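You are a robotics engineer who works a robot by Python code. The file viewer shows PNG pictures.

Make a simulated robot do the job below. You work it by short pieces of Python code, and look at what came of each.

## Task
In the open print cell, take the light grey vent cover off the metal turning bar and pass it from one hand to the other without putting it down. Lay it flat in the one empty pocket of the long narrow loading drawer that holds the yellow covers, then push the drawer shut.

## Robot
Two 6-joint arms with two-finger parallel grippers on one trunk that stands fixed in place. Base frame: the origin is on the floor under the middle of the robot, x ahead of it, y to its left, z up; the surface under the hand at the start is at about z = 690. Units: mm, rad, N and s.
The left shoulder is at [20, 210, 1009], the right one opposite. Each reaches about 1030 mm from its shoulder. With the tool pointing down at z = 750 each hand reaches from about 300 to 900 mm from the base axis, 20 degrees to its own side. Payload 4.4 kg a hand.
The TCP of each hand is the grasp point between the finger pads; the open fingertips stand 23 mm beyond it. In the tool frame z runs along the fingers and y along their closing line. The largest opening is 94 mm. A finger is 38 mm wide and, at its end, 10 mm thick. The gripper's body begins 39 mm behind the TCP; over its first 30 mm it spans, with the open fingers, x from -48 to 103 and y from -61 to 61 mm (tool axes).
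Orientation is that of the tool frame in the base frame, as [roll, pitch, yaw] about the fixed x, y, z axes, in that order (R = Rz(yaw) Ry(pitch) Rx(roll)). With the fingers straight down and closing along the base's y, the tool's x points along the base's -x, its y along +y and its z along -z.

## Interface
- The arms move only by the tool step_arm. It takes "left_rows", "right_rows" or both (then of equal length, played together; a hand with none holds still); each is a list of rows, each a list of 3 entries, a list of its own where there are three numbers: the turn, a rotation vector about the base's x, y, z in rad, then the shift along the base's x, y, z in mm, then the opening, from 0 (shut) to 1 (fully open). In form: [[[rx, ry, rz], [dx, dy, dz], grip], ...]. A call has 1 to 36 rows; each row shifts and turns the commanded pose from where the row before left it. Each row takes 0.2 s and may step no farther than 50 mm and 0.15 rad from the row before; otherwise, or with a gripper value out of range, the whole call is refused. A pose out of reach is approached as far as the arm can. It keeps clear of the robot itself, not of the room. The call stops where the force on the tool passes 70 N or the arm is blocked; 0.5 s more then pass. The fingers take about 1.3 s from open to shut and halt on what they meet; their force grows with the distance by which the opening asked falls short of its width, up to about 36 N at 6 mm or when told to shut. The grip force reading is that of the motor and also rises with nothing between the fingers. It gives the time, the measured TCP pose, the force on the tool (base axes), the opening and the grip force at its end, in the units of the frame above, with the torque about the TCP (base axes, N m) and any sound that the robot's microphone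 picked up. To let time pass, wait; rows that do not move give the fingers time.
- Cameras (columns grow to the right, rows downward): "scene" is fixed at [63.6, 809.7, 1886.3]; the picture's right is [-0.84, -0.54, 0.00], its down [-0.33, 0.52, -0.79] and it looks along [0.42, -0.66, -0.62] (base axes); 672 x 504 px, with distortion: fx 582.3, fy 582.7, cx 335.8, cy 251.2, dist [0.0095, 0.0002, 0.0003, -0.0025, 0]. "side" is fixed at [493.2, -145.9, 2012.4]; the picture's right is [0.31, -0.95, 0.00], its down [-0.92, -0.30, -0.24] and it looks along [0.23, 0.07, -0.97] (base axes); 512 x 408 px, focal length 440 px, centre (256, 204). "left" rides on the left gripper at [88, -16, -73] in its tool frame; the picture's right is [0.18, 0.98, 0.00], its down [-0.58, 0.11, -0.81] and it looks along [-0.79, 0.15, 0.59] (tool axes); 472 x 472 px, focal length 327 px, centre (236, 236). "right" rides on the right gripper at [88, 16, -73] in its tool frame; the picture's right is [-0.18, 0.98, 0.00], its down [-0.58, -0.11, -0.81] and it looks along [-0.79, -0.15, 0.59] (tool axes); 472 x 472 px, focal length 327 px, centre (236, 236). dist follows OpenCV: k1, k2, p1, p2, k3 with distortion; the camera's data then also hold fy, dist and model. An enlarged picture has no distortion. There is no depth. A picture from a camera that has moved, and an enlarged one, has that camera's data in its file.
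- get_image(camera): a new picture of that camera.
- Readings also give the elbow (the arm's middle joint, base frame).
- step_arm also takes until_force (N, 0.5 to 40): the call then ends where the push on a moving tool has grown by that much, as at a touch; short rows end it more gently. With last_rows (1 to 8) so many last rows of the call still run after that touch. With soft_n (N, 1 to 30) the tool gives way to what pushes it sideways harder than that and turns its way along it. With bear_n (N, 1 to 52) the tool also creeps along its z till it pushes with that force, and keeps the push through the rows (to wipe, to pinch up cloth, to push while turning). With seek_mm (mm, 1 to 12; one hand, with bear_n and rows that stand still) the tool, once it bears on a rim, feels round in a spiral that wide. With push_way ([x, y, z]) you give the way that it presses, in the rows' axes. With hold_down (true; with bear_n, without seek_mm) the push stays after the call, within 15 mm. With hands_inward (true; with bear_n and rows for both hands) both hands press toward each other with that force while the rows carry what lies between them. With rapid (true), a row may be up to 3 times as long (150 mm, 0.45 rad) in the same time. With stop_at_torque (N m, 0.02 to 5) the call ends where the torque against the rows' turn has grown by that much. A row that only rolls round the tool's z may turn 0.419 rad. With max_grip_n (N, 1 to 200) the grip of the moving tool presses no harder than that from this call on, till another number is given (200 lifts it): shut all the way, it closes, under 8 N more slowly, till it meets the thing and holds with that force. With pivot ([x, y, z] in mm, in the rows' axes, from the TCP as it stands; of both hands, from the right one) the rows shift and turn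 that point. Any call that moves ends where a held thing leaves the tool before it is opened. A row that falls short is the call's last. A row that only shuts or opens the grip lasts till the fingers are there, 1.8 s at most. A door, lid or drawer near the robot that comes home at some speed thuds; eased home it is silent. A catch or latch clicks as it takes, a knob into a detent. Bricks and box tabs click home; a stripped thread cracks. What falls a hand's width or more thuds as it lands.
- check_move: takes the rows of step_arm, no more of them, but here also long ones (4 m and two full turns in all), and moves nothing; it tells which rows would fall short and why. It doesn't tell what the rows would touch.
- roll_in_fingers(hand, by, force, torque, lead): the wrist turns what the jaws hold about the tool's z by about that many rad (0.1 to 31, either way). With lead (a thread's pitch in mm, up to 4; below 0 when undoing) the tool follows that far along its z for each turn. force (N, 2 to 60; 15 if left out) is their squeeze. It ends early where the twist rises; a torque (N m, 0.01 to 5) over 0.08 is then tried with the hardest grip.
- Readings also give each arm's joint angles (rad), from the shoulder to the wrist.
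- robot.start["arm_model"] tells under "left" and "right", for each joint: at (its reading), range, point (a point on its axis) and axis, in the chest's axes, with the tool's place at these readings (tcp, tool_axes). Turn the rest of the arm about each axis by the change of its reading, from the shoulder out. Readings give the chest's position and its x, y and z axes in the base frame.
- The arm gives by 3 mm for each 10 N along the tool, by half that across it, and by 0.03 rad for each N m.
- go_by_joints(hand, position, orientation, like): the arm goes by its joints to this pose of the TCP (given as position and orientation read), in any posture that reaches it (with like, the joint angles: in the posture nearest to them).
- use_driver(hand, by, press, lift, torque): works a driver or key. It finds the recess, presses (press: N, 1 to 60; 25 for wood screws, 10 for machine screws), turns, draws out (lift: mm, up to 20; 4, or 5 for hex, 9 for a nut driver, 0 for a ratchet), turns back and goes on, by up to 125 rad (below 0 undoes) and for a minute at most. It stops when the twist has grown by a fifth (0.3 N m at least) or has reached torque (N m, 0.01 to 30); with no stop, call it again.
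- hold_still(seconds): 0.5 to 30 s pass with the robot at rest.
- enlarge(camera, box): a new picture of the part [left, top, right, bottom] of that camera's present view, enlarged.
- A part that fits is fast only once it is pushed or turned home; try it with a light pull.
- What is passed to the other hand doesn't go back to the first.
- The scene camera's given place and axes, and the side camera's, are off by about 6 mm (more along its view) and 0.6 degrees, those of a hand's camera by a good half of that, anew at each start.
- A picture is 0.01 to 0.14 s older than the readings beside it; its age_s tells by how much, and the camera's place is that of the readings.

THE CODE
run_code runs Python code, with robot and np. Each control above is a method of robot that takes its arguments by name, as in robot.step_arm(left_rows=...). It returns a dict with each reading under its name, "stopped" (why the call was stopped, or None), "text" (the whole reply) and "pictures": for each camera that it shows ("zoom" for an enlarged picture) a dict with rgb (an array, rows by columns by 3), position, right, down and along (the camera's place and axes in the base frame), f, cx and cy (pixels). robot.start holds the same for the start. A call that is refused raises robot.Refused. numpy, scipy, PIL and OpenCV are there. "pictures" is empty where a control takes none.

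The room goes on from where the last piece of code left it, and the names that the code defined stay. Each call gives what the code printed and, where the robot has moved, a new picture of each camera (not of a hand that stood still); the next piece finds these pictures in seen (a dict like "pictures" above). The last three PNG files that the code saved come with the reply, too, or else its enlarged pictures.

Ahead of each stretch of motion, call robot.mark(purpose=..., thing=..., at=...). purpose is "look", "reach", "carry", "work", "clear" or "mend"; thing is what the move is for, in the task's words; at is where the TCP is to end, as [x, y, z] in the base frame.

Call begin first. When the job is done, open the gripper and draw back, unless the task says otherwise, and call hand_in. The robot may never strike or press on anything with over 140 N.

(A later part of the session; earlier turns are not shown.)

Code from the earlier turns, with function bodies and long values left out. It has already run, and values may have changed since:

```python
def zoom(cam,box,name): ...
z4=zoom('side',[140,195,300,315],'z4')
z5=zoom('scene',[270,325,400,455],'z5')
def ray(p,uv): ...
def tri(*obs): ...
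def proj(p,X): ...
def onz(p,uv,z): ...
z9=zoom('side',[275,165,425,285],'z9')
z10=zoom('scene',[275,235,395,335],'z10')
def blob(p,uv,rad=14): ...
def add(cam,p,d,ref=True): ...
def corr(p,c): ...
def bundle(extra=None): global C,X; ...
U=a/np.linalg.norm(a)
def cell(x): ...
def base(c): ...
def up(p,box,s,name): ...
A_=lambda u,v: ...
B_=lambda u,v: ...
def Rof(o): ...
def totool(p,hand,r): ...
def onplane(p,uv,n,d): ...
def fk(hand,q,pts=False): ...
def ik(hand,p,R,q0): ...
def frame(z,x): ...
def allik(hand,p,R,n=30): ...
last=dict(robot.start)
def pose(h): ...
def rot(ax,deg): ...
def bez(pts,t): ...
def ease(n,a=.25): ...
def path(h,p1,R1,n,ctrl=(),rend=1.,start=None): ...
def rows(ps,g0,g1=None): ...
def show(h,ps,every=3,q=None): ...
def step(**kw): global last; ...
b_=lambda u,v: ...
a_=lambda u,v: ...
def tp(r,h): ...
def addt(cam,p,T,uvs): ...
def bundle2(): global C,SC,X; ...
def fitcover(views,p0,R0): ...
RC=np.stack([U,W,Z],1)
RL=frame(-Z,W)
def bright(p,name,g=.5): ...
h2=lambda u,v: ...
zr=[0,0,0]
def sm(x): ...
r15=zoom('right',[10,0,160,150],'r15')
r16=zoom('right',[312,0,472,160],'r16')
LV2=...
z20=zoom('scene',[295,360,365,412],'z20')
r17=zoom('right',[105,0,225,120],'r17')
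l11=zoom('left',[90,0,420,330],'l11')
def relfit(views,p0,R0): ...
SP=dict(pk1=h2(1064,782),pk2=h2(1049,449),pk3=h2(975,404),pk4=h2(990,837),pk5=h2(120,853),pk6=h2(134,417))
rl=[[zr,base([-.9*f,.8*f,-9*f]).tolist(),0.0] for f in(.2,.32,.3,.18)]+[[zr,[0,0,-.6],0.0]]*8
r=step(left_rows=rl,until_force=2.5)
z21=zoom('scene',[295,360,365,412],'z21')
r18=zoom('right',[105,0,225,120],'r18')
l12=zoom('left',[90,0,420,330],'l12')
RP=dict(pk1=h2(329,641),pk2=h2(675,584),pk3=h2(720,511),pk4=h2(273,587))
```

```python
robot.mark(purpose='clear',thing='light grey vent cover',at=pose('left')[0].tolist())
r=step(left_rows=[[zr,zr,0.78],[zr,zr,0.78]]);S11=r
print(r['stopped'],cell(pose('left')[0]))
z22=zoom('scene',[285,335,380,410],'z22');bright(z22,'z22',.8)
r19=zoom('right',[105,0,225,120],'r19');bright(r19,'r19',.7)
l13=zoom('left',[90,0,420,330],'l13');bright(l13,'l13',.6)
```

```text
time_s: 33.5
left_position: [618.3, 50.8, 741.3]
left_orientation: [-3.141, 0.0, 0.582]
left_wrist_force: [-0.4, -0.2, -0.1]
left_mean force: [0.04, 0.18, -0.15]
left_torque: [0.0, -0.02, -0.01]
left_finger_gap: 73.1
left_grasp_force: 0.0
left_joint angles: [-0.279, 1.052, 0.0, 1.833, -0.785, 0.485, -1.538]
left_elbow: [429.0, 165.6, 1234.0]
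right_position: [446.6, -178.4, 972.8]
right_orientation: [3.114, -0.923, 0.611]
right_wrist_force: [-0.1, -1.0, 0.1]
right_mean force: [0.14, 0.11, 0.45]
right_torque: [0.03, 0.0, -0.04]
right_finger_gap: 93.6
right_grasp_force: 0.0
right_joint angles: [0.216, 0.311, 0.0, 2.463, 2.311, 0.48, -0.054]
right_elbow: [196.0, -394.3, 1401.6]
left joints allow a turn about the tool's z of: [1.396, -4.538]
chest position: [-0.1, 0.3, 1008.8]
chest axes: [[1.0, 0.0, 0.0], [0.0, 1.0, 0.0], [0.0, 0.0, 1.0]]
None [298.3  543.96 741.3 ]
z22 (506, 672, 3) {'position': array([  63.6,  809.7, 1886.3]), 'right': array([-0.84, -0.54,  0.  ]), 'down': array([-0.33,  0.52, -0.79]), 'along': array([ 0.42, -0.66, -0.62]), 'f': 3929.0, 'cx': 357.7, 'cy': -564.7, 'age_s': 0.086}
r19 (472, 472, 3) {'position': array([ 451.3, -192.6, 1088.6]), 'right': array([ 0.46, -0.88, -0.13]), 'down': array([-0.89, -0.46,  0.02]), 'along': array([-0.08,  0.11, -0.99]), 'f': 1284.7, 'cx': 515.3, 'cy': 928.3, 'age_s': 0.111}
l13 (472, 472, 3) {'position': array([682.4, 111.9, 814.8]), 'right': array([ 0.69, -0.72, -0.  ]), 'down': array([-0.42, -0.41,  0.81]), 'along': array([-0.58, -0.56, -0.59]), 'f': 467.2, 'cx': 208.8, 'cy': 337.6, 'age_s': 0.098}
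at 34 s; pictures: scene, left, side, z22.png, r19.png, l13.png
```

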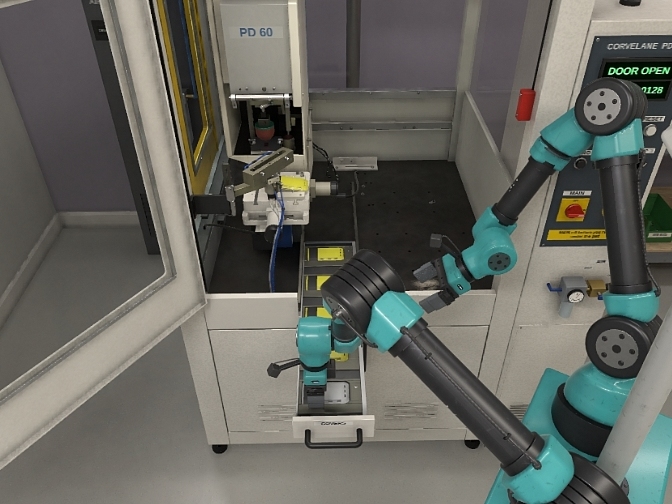

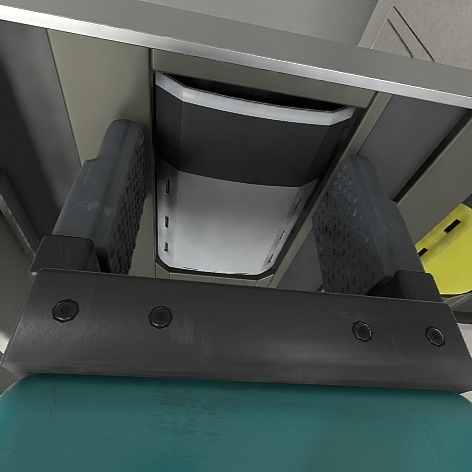

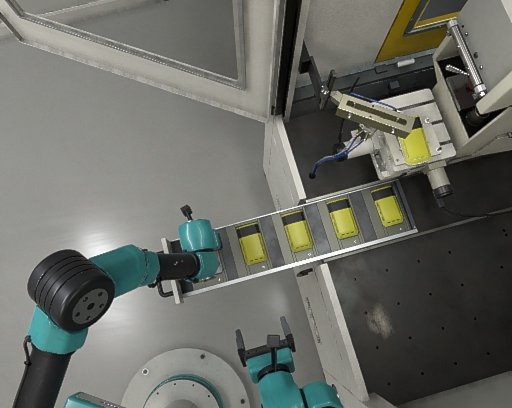

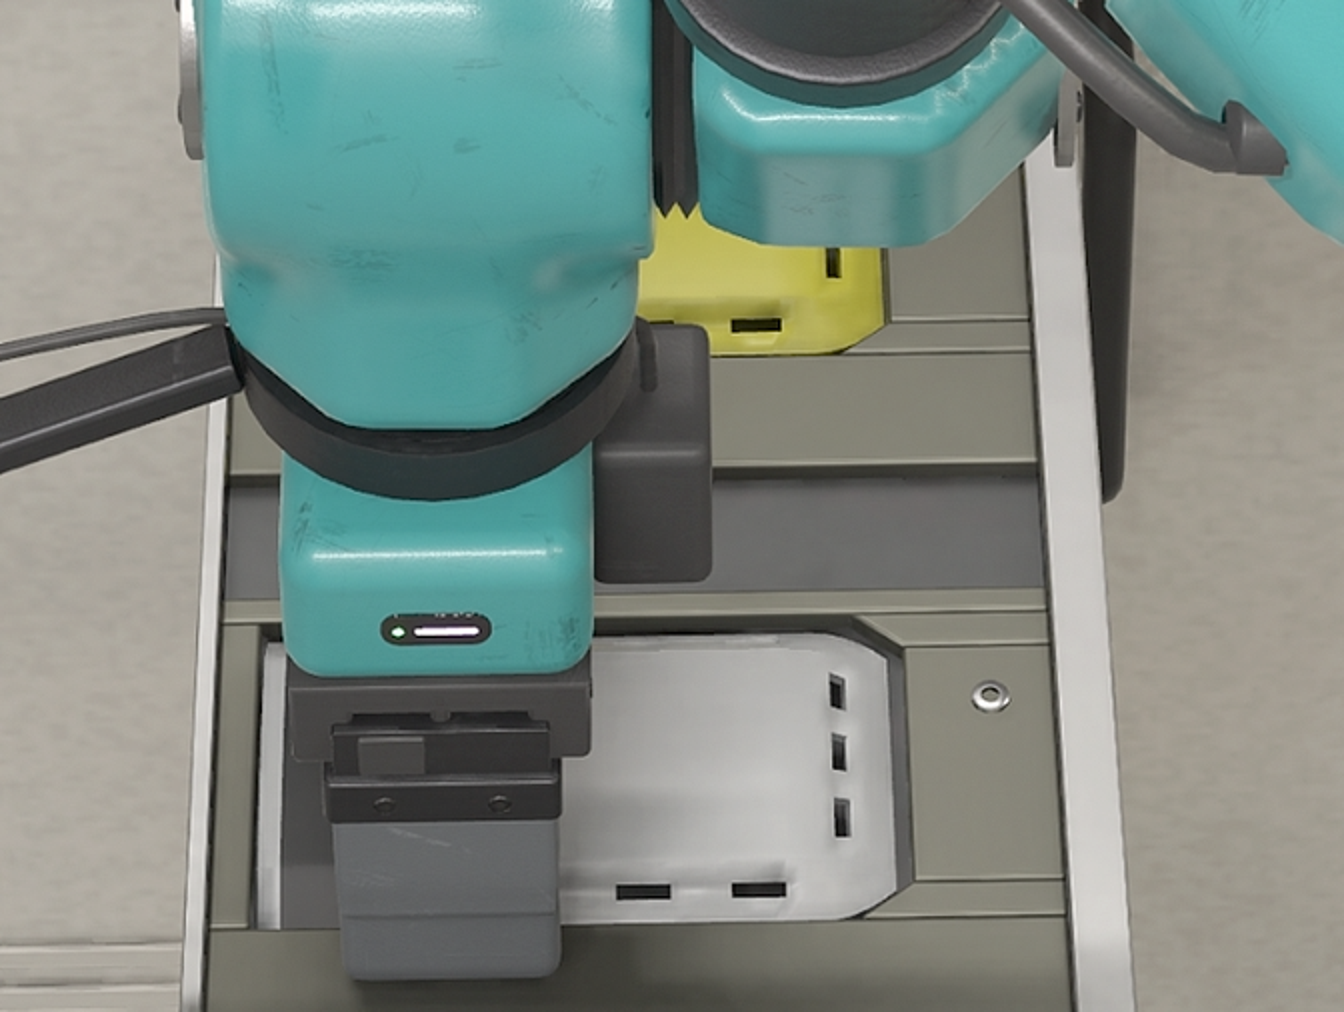

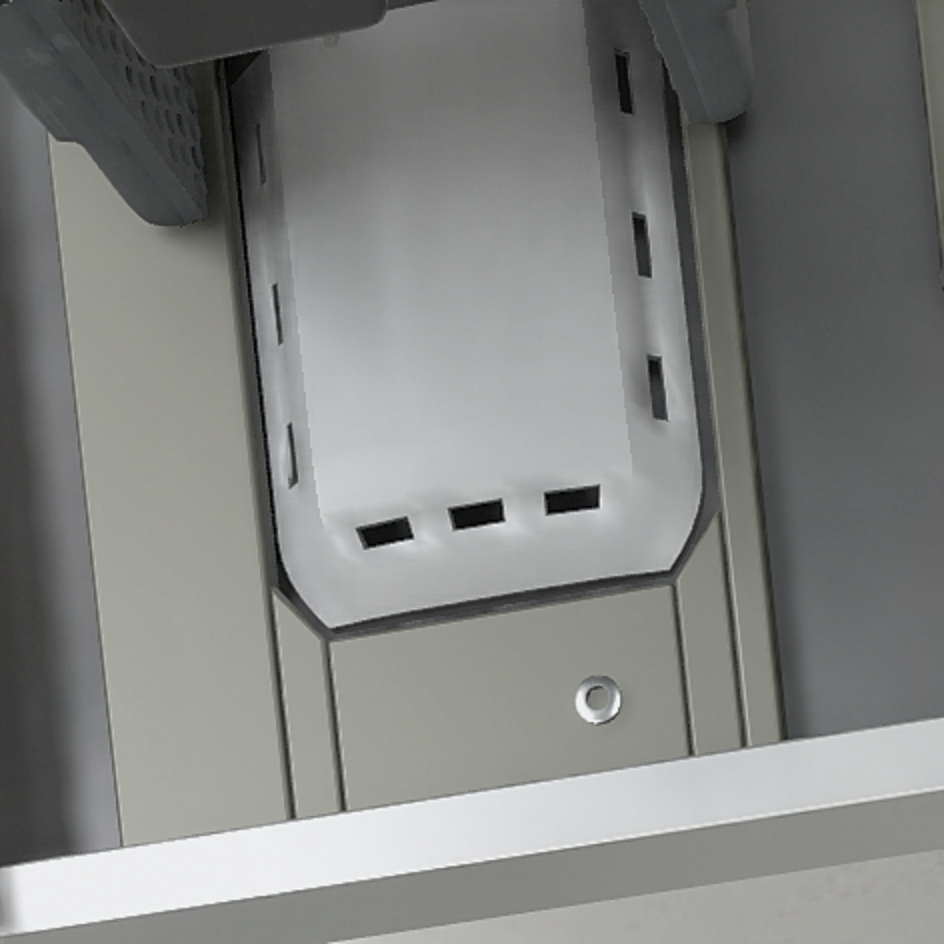

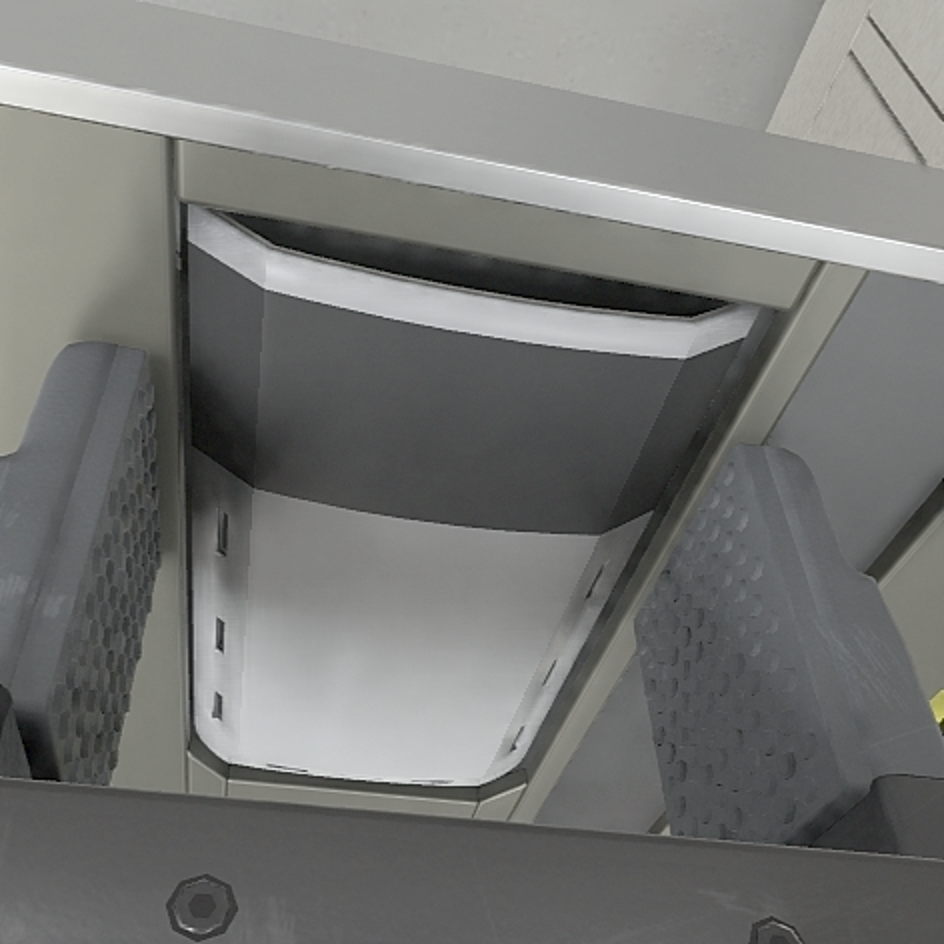

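```python
pc,Rc=relfit([('left',l13,dict(pk5=h2(176,201),pk6=h2(794,312),pk1=h2(229,778),pk2=h2(478,801),pk3=h2(525,782),pk4=h2(189,753),bc1=h2(253,488),bc2=h2(603,534),be1=h2(192,444),be2=h2(653,510),s1=h2(222,531),s2=h2(219,635),s3=h2(217,707))),
('right',r19,dict(**RP,vc1=h2(331,629),vc2=h2(671,569),e1=h2(385,533),e2=h2(478,514),e3=h2(573,500),s2=h2(277,314),s3=h2(291,456),t1=h2(624,83),t2=h2(642,245),t3=h2(657,388)))],base([300,462,716]),RC)
c5,c4,c15,c16=corr(z5,C['scene']),corr(z4,C['side']),corr(r15,C['right']),corr(r16,C['right'])
for k,o in dict(hL=((c5,(232,466)),(c4,(44,208)),(c15,(92,48))),hR=((c5,(430,463)),(c4,(72,331)),(c15,(120,338))),
  cab=((c16,(308,326)),(corr(z10,C['scene']),(488,465))),lipR=((corr(z10,C['scene']),(492,285)),(corr(z9,C['side']),(177,334)))).items():
    x,e=tri(*o);print(k,cell(x),e)
print('panel top',cell(onz(c15,(160,392),761.5)),cell(onz(c15,(190,388),761.5)))
p0,R0=pose('left');Rp=rot(U,-8)@RL;ph=base([116,502,732])
ps=path('left',ph,Rp,20,ctrl=[base([300,542,850]),base([215,520,835]),base([95,502,860])],rend=.8)
ql=show('left',ps,1)
rl=rows(ps,0.78,0.0)
print(robot.check_move(left_rows=rl+[[zr,(U*43).tolist(),0.0]]*10)['text'])
```

```text
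rms 0.5809228851601674 max 1.4016501168097548 sd [0.18 0.21 0.37]
vent end [-0.58  0.98 -4.11]
centre [-0.75  0.98 -4.38]
dark end [-0.93  0.98 -4.66]
[array([57.3 ,  0.17,  0.08]), array([-0.17, 57.3 , -0.28]), array([-0.08,  0.28, 57.3 ])]
hL [148.27 559.28 723.1 ] [0.36 0.76 0.57]
hR [148.19 444.86 724.64] [1.64 0.17 1.48]
cab [599.67 403.42 642.66] [0.36 0.36]
lipR [619.98 402.82 766.13] [0.01 0.01]
panel top [187.23 408.28 761.5 ] [198.47 408.03 761.5 ]
0 tcp [298. 544. 741.] wr [298. 544. 918.] el [  97.  451. 1233.] [-0.28  1.05  0.    1.83 -0.79  0.48 -1.54] 0.0
1 tcp [298. 544. 745.] wr [298. 544. 922.] el [  96.  450. 1236.] [-0.28  1.05  0.    1.83 -0.77  0.49 -1.55] 0.0
2 tcp [298. 544. 756.] wr [298. 545. 933.] el [  94.  446. 1244.] [-0.29  1.03  0.    1.83 -0.73  0.51 -1.59] 0.0
3 tcp [296. 543. 772.] wr [296. 545. 949.] el [  88.  442. 1255.] [-0.3   1.    0.    1.83 -0.68  0.53 -1.63] 0.0
4 tcp [290. 541. 788.] wr [290. 546. 965.] el [  81.  438. 1268.] [-0.3   0.97  0.    1.84 -0.63  0.55 -1.67] 0.0
5 tcp [282. 539. 802.] wr [282. 545. 979.] el [  71.  435. 1280.] [-0.31  0.94  0.    1.87 -0.6   0.56 -1.7 ] 0.0
6 tcp [270. 536. 813.] wr [270. 544. 990.] el [  60.  433. 1291.] [-0.3   0.9   0.    1.89 -0.58  0.56 -1.72] 0.0
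7 tcp [256. 532. 822.] wr [256. 543. 998.] el [  49.  431. 1301.] [-0.3   0.87  0.    1.93 -0.56  0.56 -1.74] 0.0
8 tcp [240. 529. 828.] wr [ 240.  541. 1004.] el [  37.  431. 1310.] [-0.29  0.84  0.    1.97 -0.56  0.55 -1.75] 0.0
9 tcp [223. 525. 831.] wr [ 223.  539. 1008.] el [  25.  431. 1317.] [-0.27  0.81  0.    2.01 -0.56  0.54 -1.76] 0.0
10 tcp [205. 521. 833.] wr [ 205.  537. 1009.] el [  13.  432. 1323.] [-0.26  0.79  0.    2.06 -0.56  0.52 -1.77] 0.0
11 tcp [187. 518. 832.] wr [ 187.  536. 1008.] el [   1.  434. 1328.] [-0.24  0.76  0.    2.1  -0.57  0.5  -1.77] 0.0
12 tcp [170. 514. 829.] wr [ 170.  534. 1005.] el [  -9.  437. 1330.] [-0.21  0.75  0.    2.14 -0.59  0.48 -1.78] 0.0
13 tcp [153. 511. 823.] wr [153. 533. 999.] el [ -18.  442. 1330.] [-0.19  0.74  0.    2.18 -0.61  0.46 -1.77] 0.0
14 tcp [139. 508. 814.] wr [139. 531. 990.] el [ -24.  448. 1327.] [-0.16  0.74  0.    2.21 -0.65  0.43 -1.75] 0.0
15 tcp [127. 506. 802.] wr [127. 530. 977.] el [ -29.  456. 1321.] [-0.13  0.75  0.    2.24 -0.71  0.39 -1.71] 0.0
16 tcp [118. 504. 786.] wr [118. 528. 961.] el [ -31.  466. 1311.] [-0.1   0.77  0.    2.27 -0.82  0.36 -1.64] 0.0
17 tcp [114. 503. 768.] wr [114. 527. 943.] el [ -31.  478. 1297.] [-0.07  0.8   0.    2.29 -0.95  0.32 -1.53] 0.0
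18 tcp [114. 502. 750.] wr [114. 527. 925.] el [ -29.  490. 1282.] [-0.04  0.83  0.    2.3  -1.08  0.3  -1.42] 0.0
19 tcp [115. 502. 737.] wr [115. 527. 912.] el [ -28.  498. 1270.] [-0.02  0.86  0.    2.29 -1.17  0.29 -1.34] 0.0
20 tcp [116. 502. 732.] wr [116. 527. 907.] el [ -27.  501. 1265.] [-0.01  0.87  0.    2.29 -1.21  0.29 -1.32] 0.0
every row is in reach
at 34 s; pictures: scene, side
```

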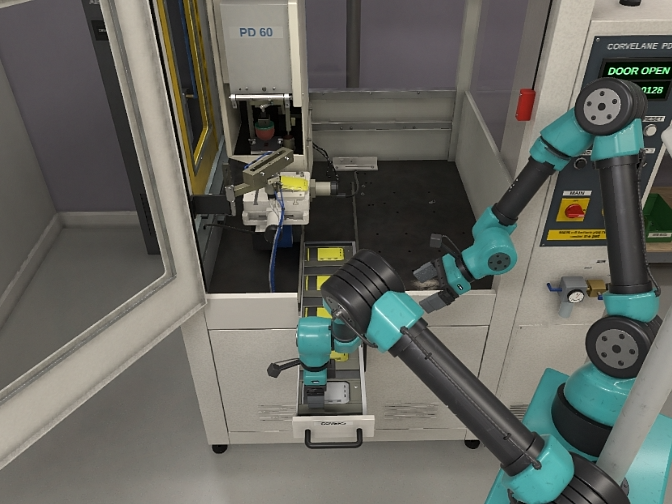

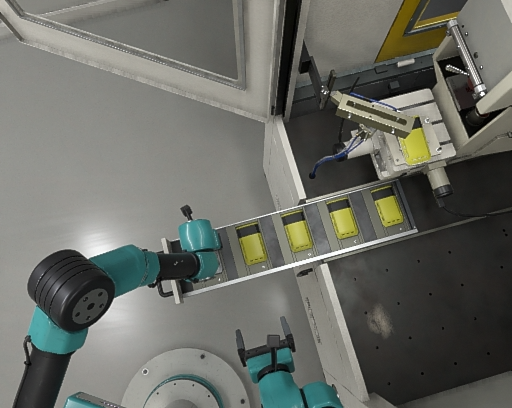

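```python
robot.mark(purpose='reach',thing='loading drawer',at=ph.tolist())
r=step(left_rows=rl);S12=r
print(r['stopped'],cell(pose('left')[0]))
z23=zoom('side',[140,195,300,315],'z23')
r20=zoom('right',[0,0,340,170],'r20')
```

```text
time_s: 38.1
left_position: [485.1, 175.0, 753.4]
left_orientation: [3.092, 0.122, 0.573]
left_wrist_force: [-7.0, -7.3, 50.1]
left_torque: [-0.77, -1.13, -0.2]
left_finger_gap: 23.1
left_grasp_force: 2.5
left_joint angles: [-0.016, 0.82, 0.0, 2.323, -1.262, 0.255, -1.274]
left_elbow: [388.4, 306.3, 1279.5]
right_position: [447.0, -179.6, 974.4]
right_orientation: [3.113, -0.924, 0.612]
right_wrist_force: [-0.1, -0.4, -0.2]
right_torque: [0.01, -0.03, 0.0]
right_finger_gap: 93.6
right_grasp_force: 0.0
right_joint angles: [0.215, 0.311, 0.0, 2.463, 2.311, 0.48, -0.054]
right_elbow: [196.0, -394.3, 1401.6]
left joints allow a turn about the tool's z of: [1.745, -4.363]
chest position: [-0.6, -0.0, 1008.8]
chest axes: [[1.0, -0.0004, 0.0006], [0.0004, 1.0, 0.0003], [-0.0006, -0.0003, 1.0]]
None [121.26 501.24 753.4 ]
z23 (408, 512, 3) {'position': array([ 493.2, -145.9, 2012.4]), 'right': array([ 0.31, -0.95,  0.  ]), 'down': array([-0.92, -0.3 , -0.24]), 'along': array([ 0.23,  0.07, -0.97]), 'f': 1409.2, 'cx': 371.2, 'cy': 40.8, 'age_s': 0.101}
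r20 (472, 472, 3) {'position': array([ 450.3, -193.2, 1089.6]), 'right': array([ 0.46, -0.88, -0.13]), 'down': array([-0.89, -0.46,  0.02]), 'along': array([-0.08,  0.11, -0.99]), 'f': 453.4, 'cx': 327.6, 'cy': 327.6, 'age_s': 0.085}
at 40 s; pictures: scene, left, side, z23.png, r20.png
```

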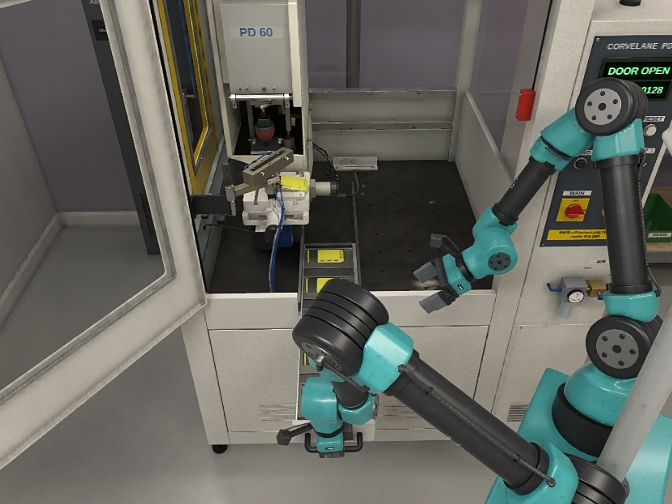

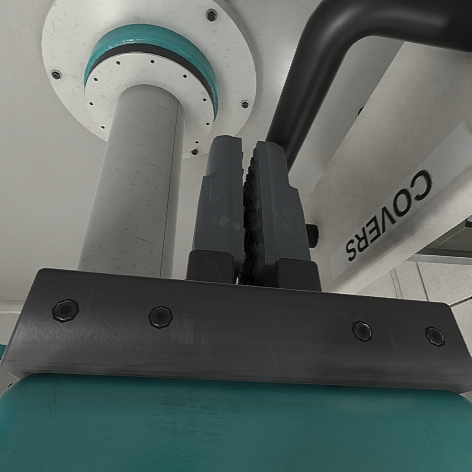

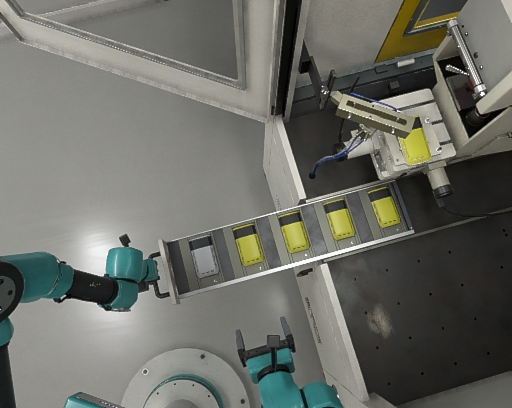

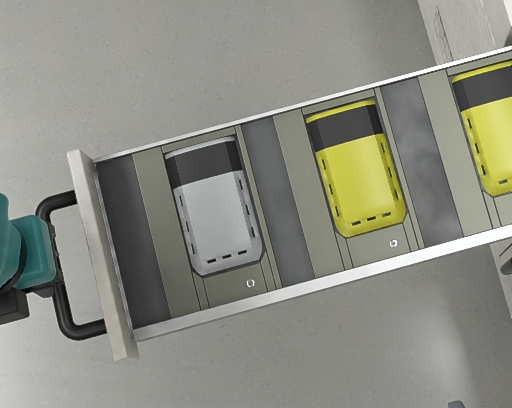

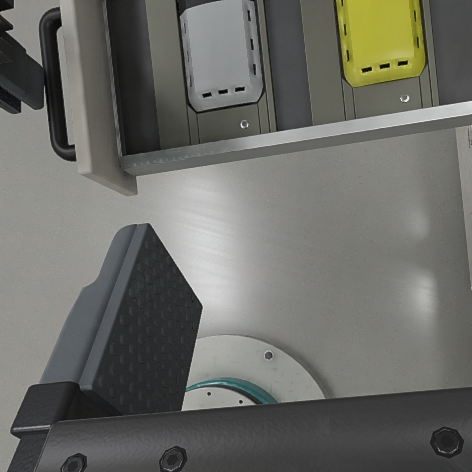

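```python
r=robot.get_image(camera='left');print(r['text'])
if 'left_position' not in r:
    r=robot.hold_still(seconds=0.5);print(r['text'])
last={**last,**r}
print(cell(pose('left')[0]),[cell(pose('left')[1][:,i])*57.3 for i in range(3)])
z24=zoom('side',[140,195,300,315],'z24')
r21=zoom('right',[0,0,220,220],'r21');bright(r21,'r21',.7)
```

```text
taken
time_s: 40.1
left_position: [483.4, 175.2, 752.3]
left_orientation: [3.115, 0.122, 0.572]
left_wrist_force: [-10.5, -8.3, 55.5]
left_mean force: [-9.38, -8.31, 56.1]
left_torque: [-0.19, -0.77, -0.14]
left_finger_gap: 0.0
left_grasp_force: 28.1
left_joint angles: [-0.031, 0.824, 0.0, 2.313, -1.192, 0.278, -1.328]
left_elbow: [390.2, 299.1, 1286.0]
right_position: [446.9, -179.4, 974.4]
right_orientation: [3.113, -0.924, 0.614]
right_wrist_force: [0.4, 1.1, -0.3]
right_mean force: [0.07, 0.09, -0.05]
right_torque: [0.03, 0.0, 0.03]
right_finger_gap: 93.6
right_grasp_force: 0.0
right_joint angles: [0.215, 0.311, 0.0, 2.463, 2.311, 0.48, -0.054]
right_elbow: [196.0, -394.3, 1401.6]
chest position: [-0.3, -0.4, 1009.1]
chest axes: [[1.0, 0.0001, 0.0007], [-0.0001, 1.0, 0.0003], [-0.0007, -0.0003, 1.0]]
[120.16 499.93 752.3 ] [array([ 0.66, 56.87, -6.97]), array([57.28, -0.48,  1.51]), array([  1.44,  -6.99, -56.85])]
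z24 (408, 512, 3) {'position': array([ 493.2, -145.9, 2012.4]), 'right': array([ 0.31, -0.95,  0.  ]), 'down': array([-0.92, -0.3 , -0.24]), 'along': array([ 0.23,  0.07, -0.97]), 'f': 1409.2, 'cx': 371.2, 'cy': 40.8, 'age_s': 0.095}
r21 (472, 472, 3) {'position': array([ 450.2, -193. , 1089.6]), 'right': array([ 0.46, -0.88, -0.13]), 'down': array([-0.89, -0.46,  0.02]), 'along': array([-0.08,  0.11, -0.99]), 'f': 700.7, 'cx': 506.3, 'cy': 506.3, 'age_s': 0.092}
at 40 s; pictures: scene, side, z24.png, r21.png
```

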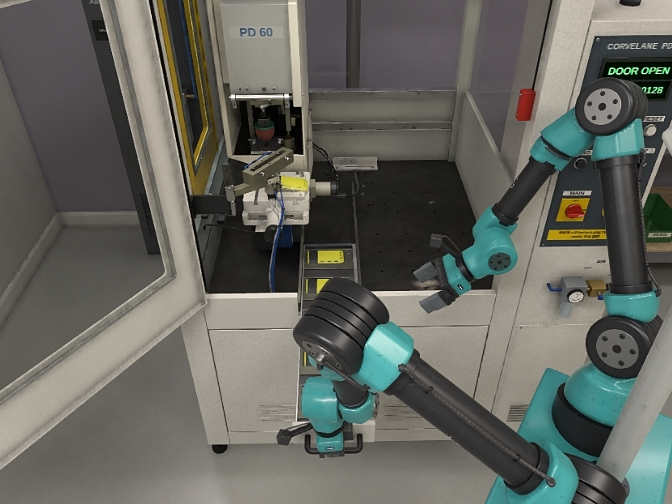

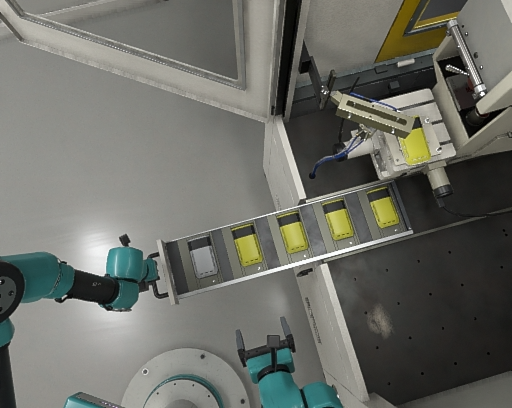

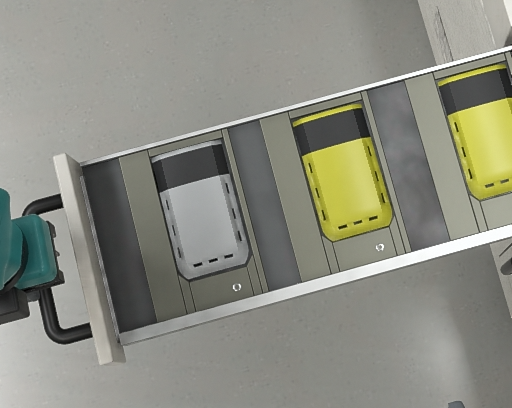

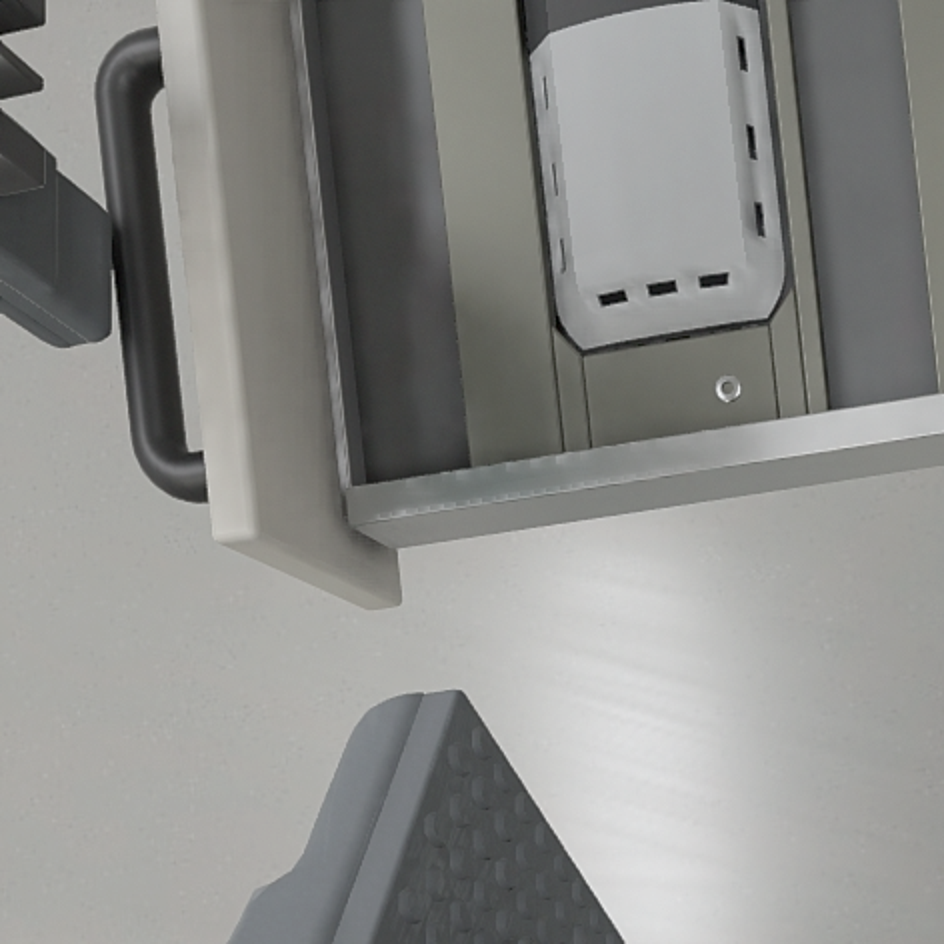

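```python
robot.mark(purpose='mend',thing='loading drawer',at=base([104,502,733]).tolist())
r=step(left_rows=[[zr,base(d).tolist(),0.0] for d in([1,0,10],[1,0,11],[-2,0,5],[-7,0,1],[-6,0,-1])])
print(r['stopped'],cell(pose('left')[0]))
if np.linalg.norm(r['left_wrist_force'])<3:
    r=step(left_rows=[[zr,base(d).tolist(),0.0] for d in([0,0,-5],)*5],until_force=4)
    print(r['stopped'],cell(pose('left')[0]))
z25=zoom('side',[140,195,300,315],'z25')
r22=zoom('right',[0,0,220,220],'r22')
```

```text
time_s: 41.4
left_position: [475.3, 190.0, 760.2]
left_orientation: [3.14, 0.143, 0.583]
left_wrist_force: [-0.1, -0.4, -0.4]
left_torque: [0.01, 0.01, -0.03]
left_finger_gap: 0.0
left_grasp_force: 28.3
left_joint angles: [-0.031, 0.801, 0.0, 2.318, -1.056, 0.305, -1.452]
left_elbow: [385.3, 302.8, 1291.0]
right_position: [447.5, -179.3, 974.2]
right_orientation: [3.113, -0.924, 0.612]
right_wrist_force: [0.2, -0.4, -0.1]
right_torque: [0.04, 0.01, 0.0]
right_finger_gap: 93.6
right_grasp_force: 0.0
right_joint angles: [0.216, 0.311, 0.0, 2.463, 2.311, 0.48, -0.054]
right_elbow: [196.0, -394.3, 1401.6]
left joints allow a turn about the tool's z of: [1.571, -4.363]
chest position: [-0.9, 0.5, 1009.2]
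chest axes: [[1.0, 0.0, 0.0], [0.0, 1.0, 0.0], [0.0, 0.0, 1.0]]
None [103.34 501.33 760.2 ]
time_s: 42.8
left_position: [475.0, 189.2, 733.5]
left_orientation: [3.14, 0.143, 0.585]
left_wrist_force: [0.8, 0.3, -1.2]
left_torque: [-0.03, 0.0, 0.01]
left_finger_gap: 0.0
left_grasp_force: 28.1
left_joint angles: [0.014, 0.852, 0.0, 2.32, -1.258, 0.284, -1.288]
left_elbow: [396.8, 310.1, 1265.4]
right_position: [447.5, -179.2, 974.1]
right_orientation: [3.114, -0.924, 0.611]
right_wrist_force: [-0.4, 0.7, 0.7]
right_torque: [0.0, -0.02, 0.01]
right_finger_gap: 93.6
right_grasp_force: 0.1
right_joint angles: [0.216, 0.311, 0.0, 2.463, 2.311, 0.48, -0.054]
right_elbow: [196.0, -394.3, 1401.6]
left joints allow a turn about the tool's z of: [1.745, -4.189]
chest position: [-0.9, 0.5, 1009.2]
chest axes: [[1.0, 0.0, 0.0], [0.0, 1.0, 0.0], [0.0, 0.0, 1.0]]
None [103.84 500.64 733.5 ]
z25 (408, 512, 3) {'position': array([ 493.2, -145.9, 2012.4]), 'right': array([ 0.31, -0.95,  0.  ]), 'down': array([-0.92, -0.3 , -0.24]), 'along': array([ 0.23,  0.07, -0.97]), 'f': 1409.2, 'cx': 371.2, 'cy': 40.8, 'age_s': 0.091}
r22 (472, 472, 3) {'position': array([ 450.6, -193. , 1087.5]), 'right': array([ 0.46, -0.88, -0.13]), 'down': array([-0.89, -0.46,  0.02]), 'along': array([-0.08,  0.11, -0.99]), 'f': 700.7, 'cx': 506.3, 'cy': 506.3, 'age_s': 0.088}
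at 43 s; pictures: scene, left, side, z25.png, r22.png
```

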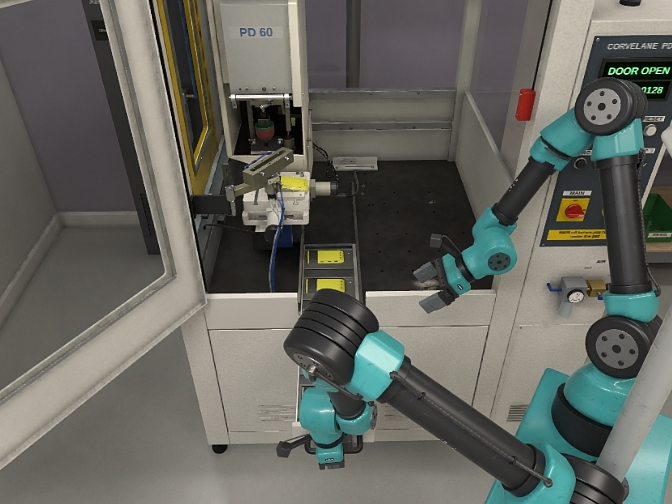

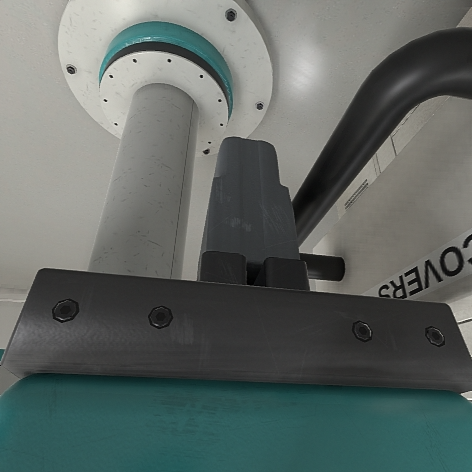

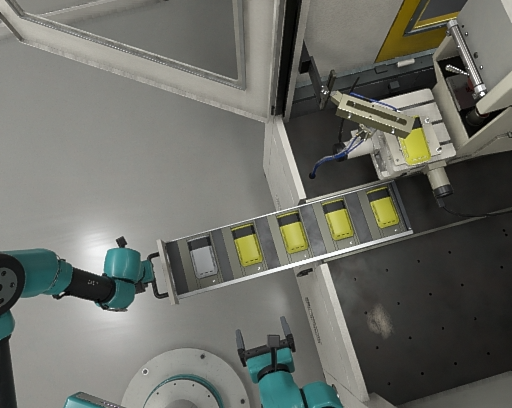

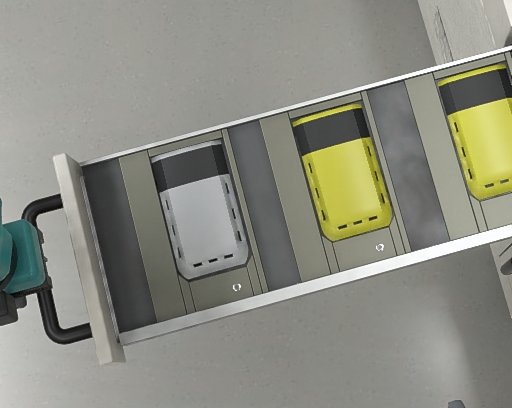

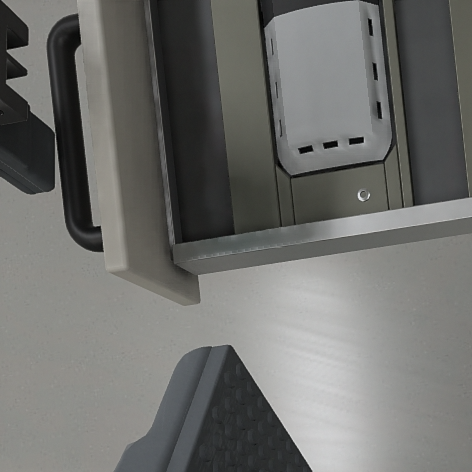

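```python
ss=np.diff(np.r_[0,ease(32,.3)])
rl=[[zr,(U*401*s).tolist(),0.0] for s in ss]
t=robot.check_move(left_rows=rl+[[zr,(U*50).tolist(),0.0]])['text'];print(t)
if 'every row is in reach' in t:
    robot.mark(purpose='work',thing='loading drawer',at=base([543,501,733.5]).tolist())
    r=step(left_rows=rl)
    print(r['stopped'],cell(pose('left')[0]),cell(np.array(r['left_wrist_force'])))
    r23=zoom('right',[272,0,472,200],'r23')
    z26=zoom('side',[260,150,460,310],'z26')
```

```text
every row is in reach
time_s: 49.4
left_position: [695.2, -145.5, 733.6]
left_orientation: [-3.14, 0.144, 0.587]
left_wrist_force: [-0.6, 3.9, -0.1]
left_torque: [0.03, 0.0, 0.07]
left_finger_gap: 0.0
left_grasp_force: 27.7
left_joint angles: [-0.482, 1.405, 0.0, 1.038, -0.225, 0.946, -1.897]
left_elbow: [432.1, 16.7, 1118.9]
right_position: [447.5, -179.2, 974.2]
right_orientation: [3.114, -0.924, 0.611]
right_wrist_force: [-0.1, -0.9, 0.6]
right_torque: [-0.02, 0.01, -0.02]
right_finger_gap: 93.6
right_grasp_force: 0.1
right_joint angles: [0.216, 0.311, 0.0, 2.463, 2.311, 0.48, -0.054]
right_elbow: [196.0, -394.3, 1401.6]
left joints allow a turn about the tool's z of: [1.047, -4.887]
chest position: [-0.9, 0.5, 1009.2]
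chest axes: [[1.0, 0.0, 0.0], [0.0, 1.0, 0.0], [0.0, 0.0, 1.0]]
None [504.48 499.97 733.6 ] [-3.59  1.65 -0.1 ]
r23 (472, 472, 3) {'position': array([ 450.5, -193.1, 1087.5]), 'right': array([ 0.45, -0.88, -0.13]), 'down': array([-0.89, -0.46,  0.02]), 'along': array([-0.08,  0.11, -0.99]), 'f': 770.8, 'cx': -85.0, 'cy': 557.0, 'age_s': 0.096}
z26 (408, 512, 3) {'position': array([ 493.2, -145.9, 2012.4]), 'right': array([ 0.31, -0.95,  0.  ]), 'down': array([-0.92, -0.3 , -0.24]), 'along': array([ 0.23,  0.07, -0.97]), 'f': 1122.9, 'cx': -9.2, 'cy': 137.7, 'age_s': 0.098}
at 49 s; pictures: scene, left, side, r23.png, z26.png
```

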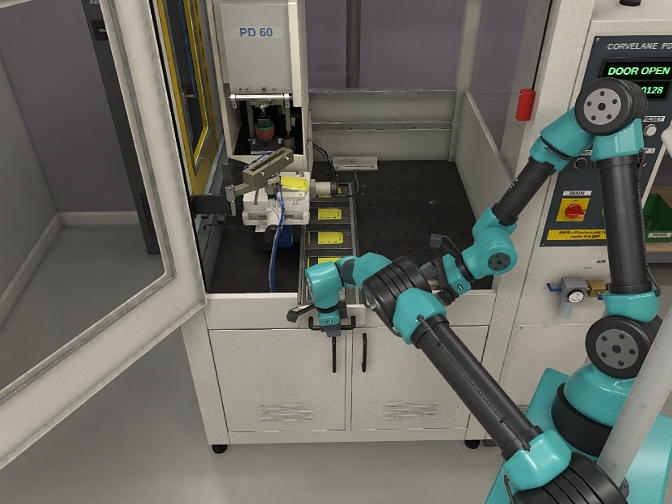

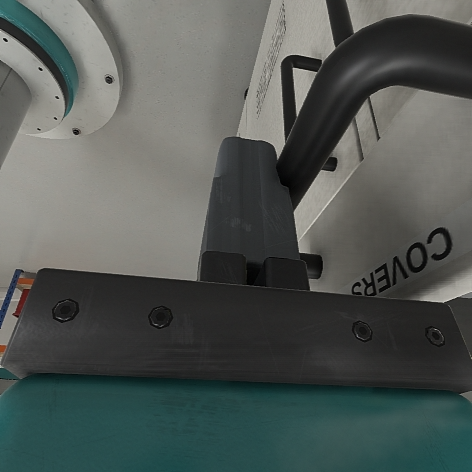

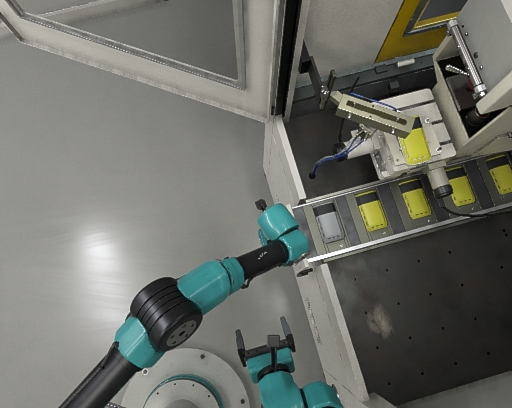

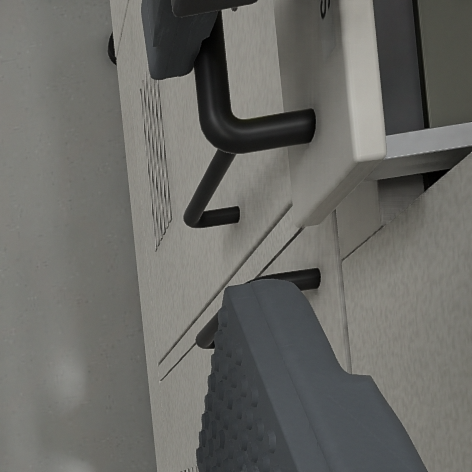

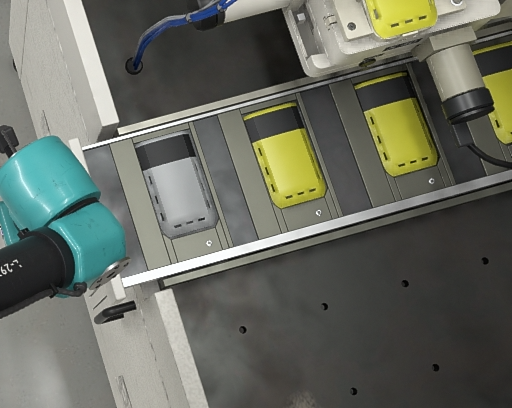

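```python
c=corr(r23,C['right']);print('panel front/back',cell(onz(c,(355,160),761.5)),cell(onz(c,(386,157),761.5)))
robot.mark(purpose='work',thing='loading drawer',at=base([545,501,733.5]).tolist())
r=step(left_rows=[[zr,(U*d).tolist(),0.0] for d in [4]*5+[2.5]*16],until_force=10)
print(r['stopped'],cell(pose('left')[0]),cell(np.array(r['left_wrist_force'])))
r24=zoom('right',[272,0,472,200],'r24')
z27=zoom('side',[260,150,460,310],'z27')
```

```text
panel front/back [557.98 406.74 761.5 ] [569.49 405.99 761.5 ]
time_s: 51.9
left_position: [709.2, -167.5, 734.6]
left_orientation: [-3.136, 0.142, 0.59]
left_wrist_force: [-2.4, 2.3, 1.9]
left_torque: [0.01, 0.0, 0.03]
left_finger_gap: 0.0
left_grasp_force: 27.6
left_joint angles: [-0.497, 1.477, 0.0, 0.876, -0.208, 1.04, -1.904]
left_elbow: [431.7, -0.5, 1088.1]
right_position: [447.3, -179.5, 974.2]
right_orientation: [3.115, -0.925, 0.61]
right_wrist_force: [-0.4, 0.7, -0.1]
right_torque: [0.0, 0.0, 0.0]
right_finger_gap: 93.6
right_grasp_force: 0.1
right_joint angles: [0.216, 0.311, 0.0, 2.463, 2.311, 0.48, -0.054]
right_elbow: [197.1, -394.1, 1401.4]
left joints allow a turn about the tool's z of: [1.047, -4.887]
chest position: [-0.9, 0.5, 1009.2]
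chest axes: [[1.0, -0.0002, 0.0], [0.0002, 1.0, 0.0], [0.0, 0.0, 1.0]]
heard: click
stopped in row 10 (left hand): the force on the tool changed by as much as was asked; the commanded pose now lies on the row's line, as far along as the tool got
stopped in row 10 (left hand): the force on the tool changed by as much as was asked; the commanded pose now lies on the row's line, as far along as the tool got [530.56 499.53 734.6 ] [-3.24 -0.74  1.9 ]
r24 (472, 472, 3) {'position': array([ 450.4, -193.4, 1087.5]), 'right': array([ 0.45, -0.88, -0.13]), 'down': array([-0.89, -0.46,  0.02]), 'along': array([-0.08,  0.11, -0.99]), 'f': 770.8, 'cx': -85.0, 'cy': 557.0, 'age_s': 0.093}
z27 (408, 512, 3) {'position': array([ 493.2, -145.9, 2012.4]), 'right': array([ 0.31, -0.95,  0.  ]), 'down': array([-0.92, -0.3 , -0.24]), 'along': array([ 0.23,  0.07, -0.97]), 'f': 1122.9, 'cx': -9.2, 'cy': 137.7, 'age_s': 0.095}
at 52 s; pictures: scene, left, side, r24.png, z27.png
```

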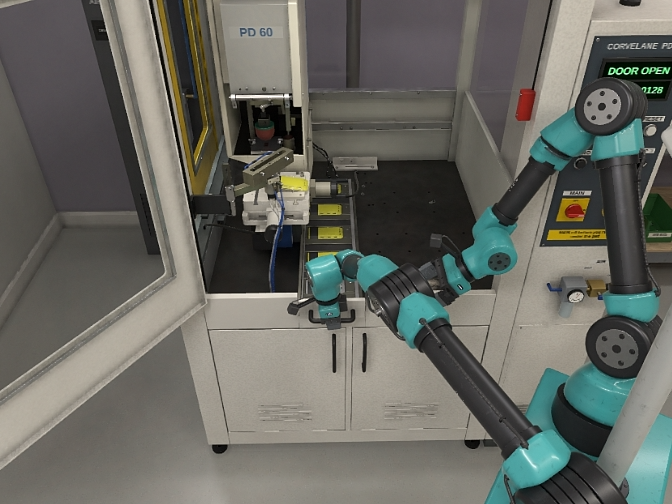

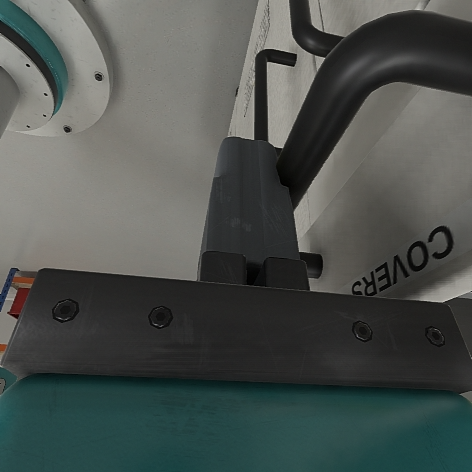

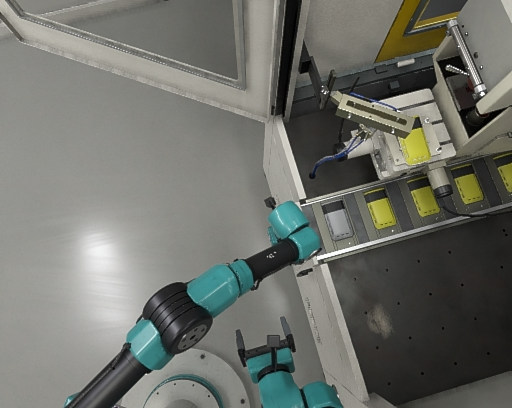

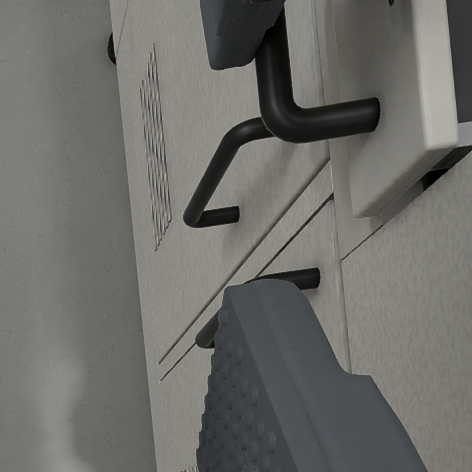

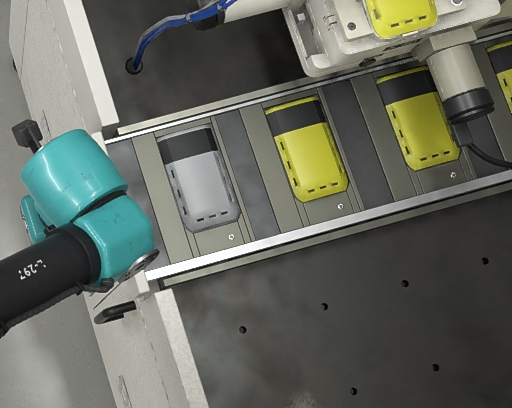

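```python
c=corr(r24,C['right']);print('panel front/back',cell(onz(c,(425,150),761.5)),cell(onz(c,(458,146),761.5)))
print('screw',cell(onz(corr(z27,C['side']),(231.5,237),721.9)))
robot.mark(purpose='work',thing='loading drawer',at=(pose('left')[0]+2*U).tolist())
r=step(left_rows=[[zr,(U*1.2).tolist(),0.0]]*12,until_force=18)
print(r['stopped'],cell(pose('left')[0]),cell(np.array(r['left_wrist_force'])))
r25=zoom('right',[272,0,472,200],'r25')
z28=zoom('side',[260,150,460,310],'z28')
```

```text
panel front/back [584.18 406.   761.5 ] [596.19 405.52 761.5 ]
screw [712.75 443.37 721.9 ]
time_s: 53.4
left_position: [708.8, -167.9, 734.8]
left_orientation: [-3.13, 0.148, 0.593]
left_wrist_force: [-5.6, 1.7, 2.1]
left_torque: [0.09, 0.01, 0.04]
left_finger_gap: 0.0
left_grasp_force: 28.3
left_joint angles: [-0.499, 1.478, 0.0, 0.869, -0.204, 1.049, -1.904]
left_elbow: [434.1, -1.5, 1088.8]
right_position: [447.3, -179.4, 974.2]
right_orientation: [3.115, -0.925, 0.61]
right_wrist_force: [0.4, 0.7, 0.0]
right_torque: [-0.01, 0.02, 0.01]
right_finger_gap: 93.6
right_grasp_force: 0.0
right_joint angles: [0.216, 0.311, 0.0, 2.463, 2.311, 0.48, -0.054]
right_elbow: [197.1, -394.1, 1401.4]
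left joints allow a turn about the tool's z of: [1.047, -4.887]
chest position: [-1.0, 0.5, 1009.2]
chest axes: [[1.0, -0.0003, 0.0001], [0.0003, 1.0, 0.0], [-0.0001, 0.0, 1.0]]
stopped in row 5 (left hand): the force on the tool changed by as much as was asked; the commanded pose now lies on the row's line, as far along as the tool got
stopped in row 5 (left hand): the force on the tool changed by as much as was asked; the commanded pose now lies on the row's line, as far along as the tool got [530.67 498.98 734.8 ] [-4.5  -3.74  2.1 ]
r25 (472, 472, 3) {'position': array([ 450.4, -193.2, 1087.6]), 'right': array([ 0.45, -0.88, -0.13]), 'down': array([-0.89, -0.46,  0.02]), 'along': array([-0.08,  0.11, -0.99]), 'f': 770.8, 'cx': -85.0, 'cy': 557.0, 'age_s': 0.093}
z28 (408, 512, 3) {'position': array([ 493.2, -145.9, 2012.4]), 'right': array([ 0.31, -0.95,  0.  ]), 'down': array([-0.92, -0.3 , -0.24]), 'along': array([ 0.23,  0.07, -0.97]), 'f': 1122.9, 'cx': -9.2, 'cy': 137.7, 'age_s': 0.096}
at 53 s; pictures: scene, side, r25.png, z28.png
```

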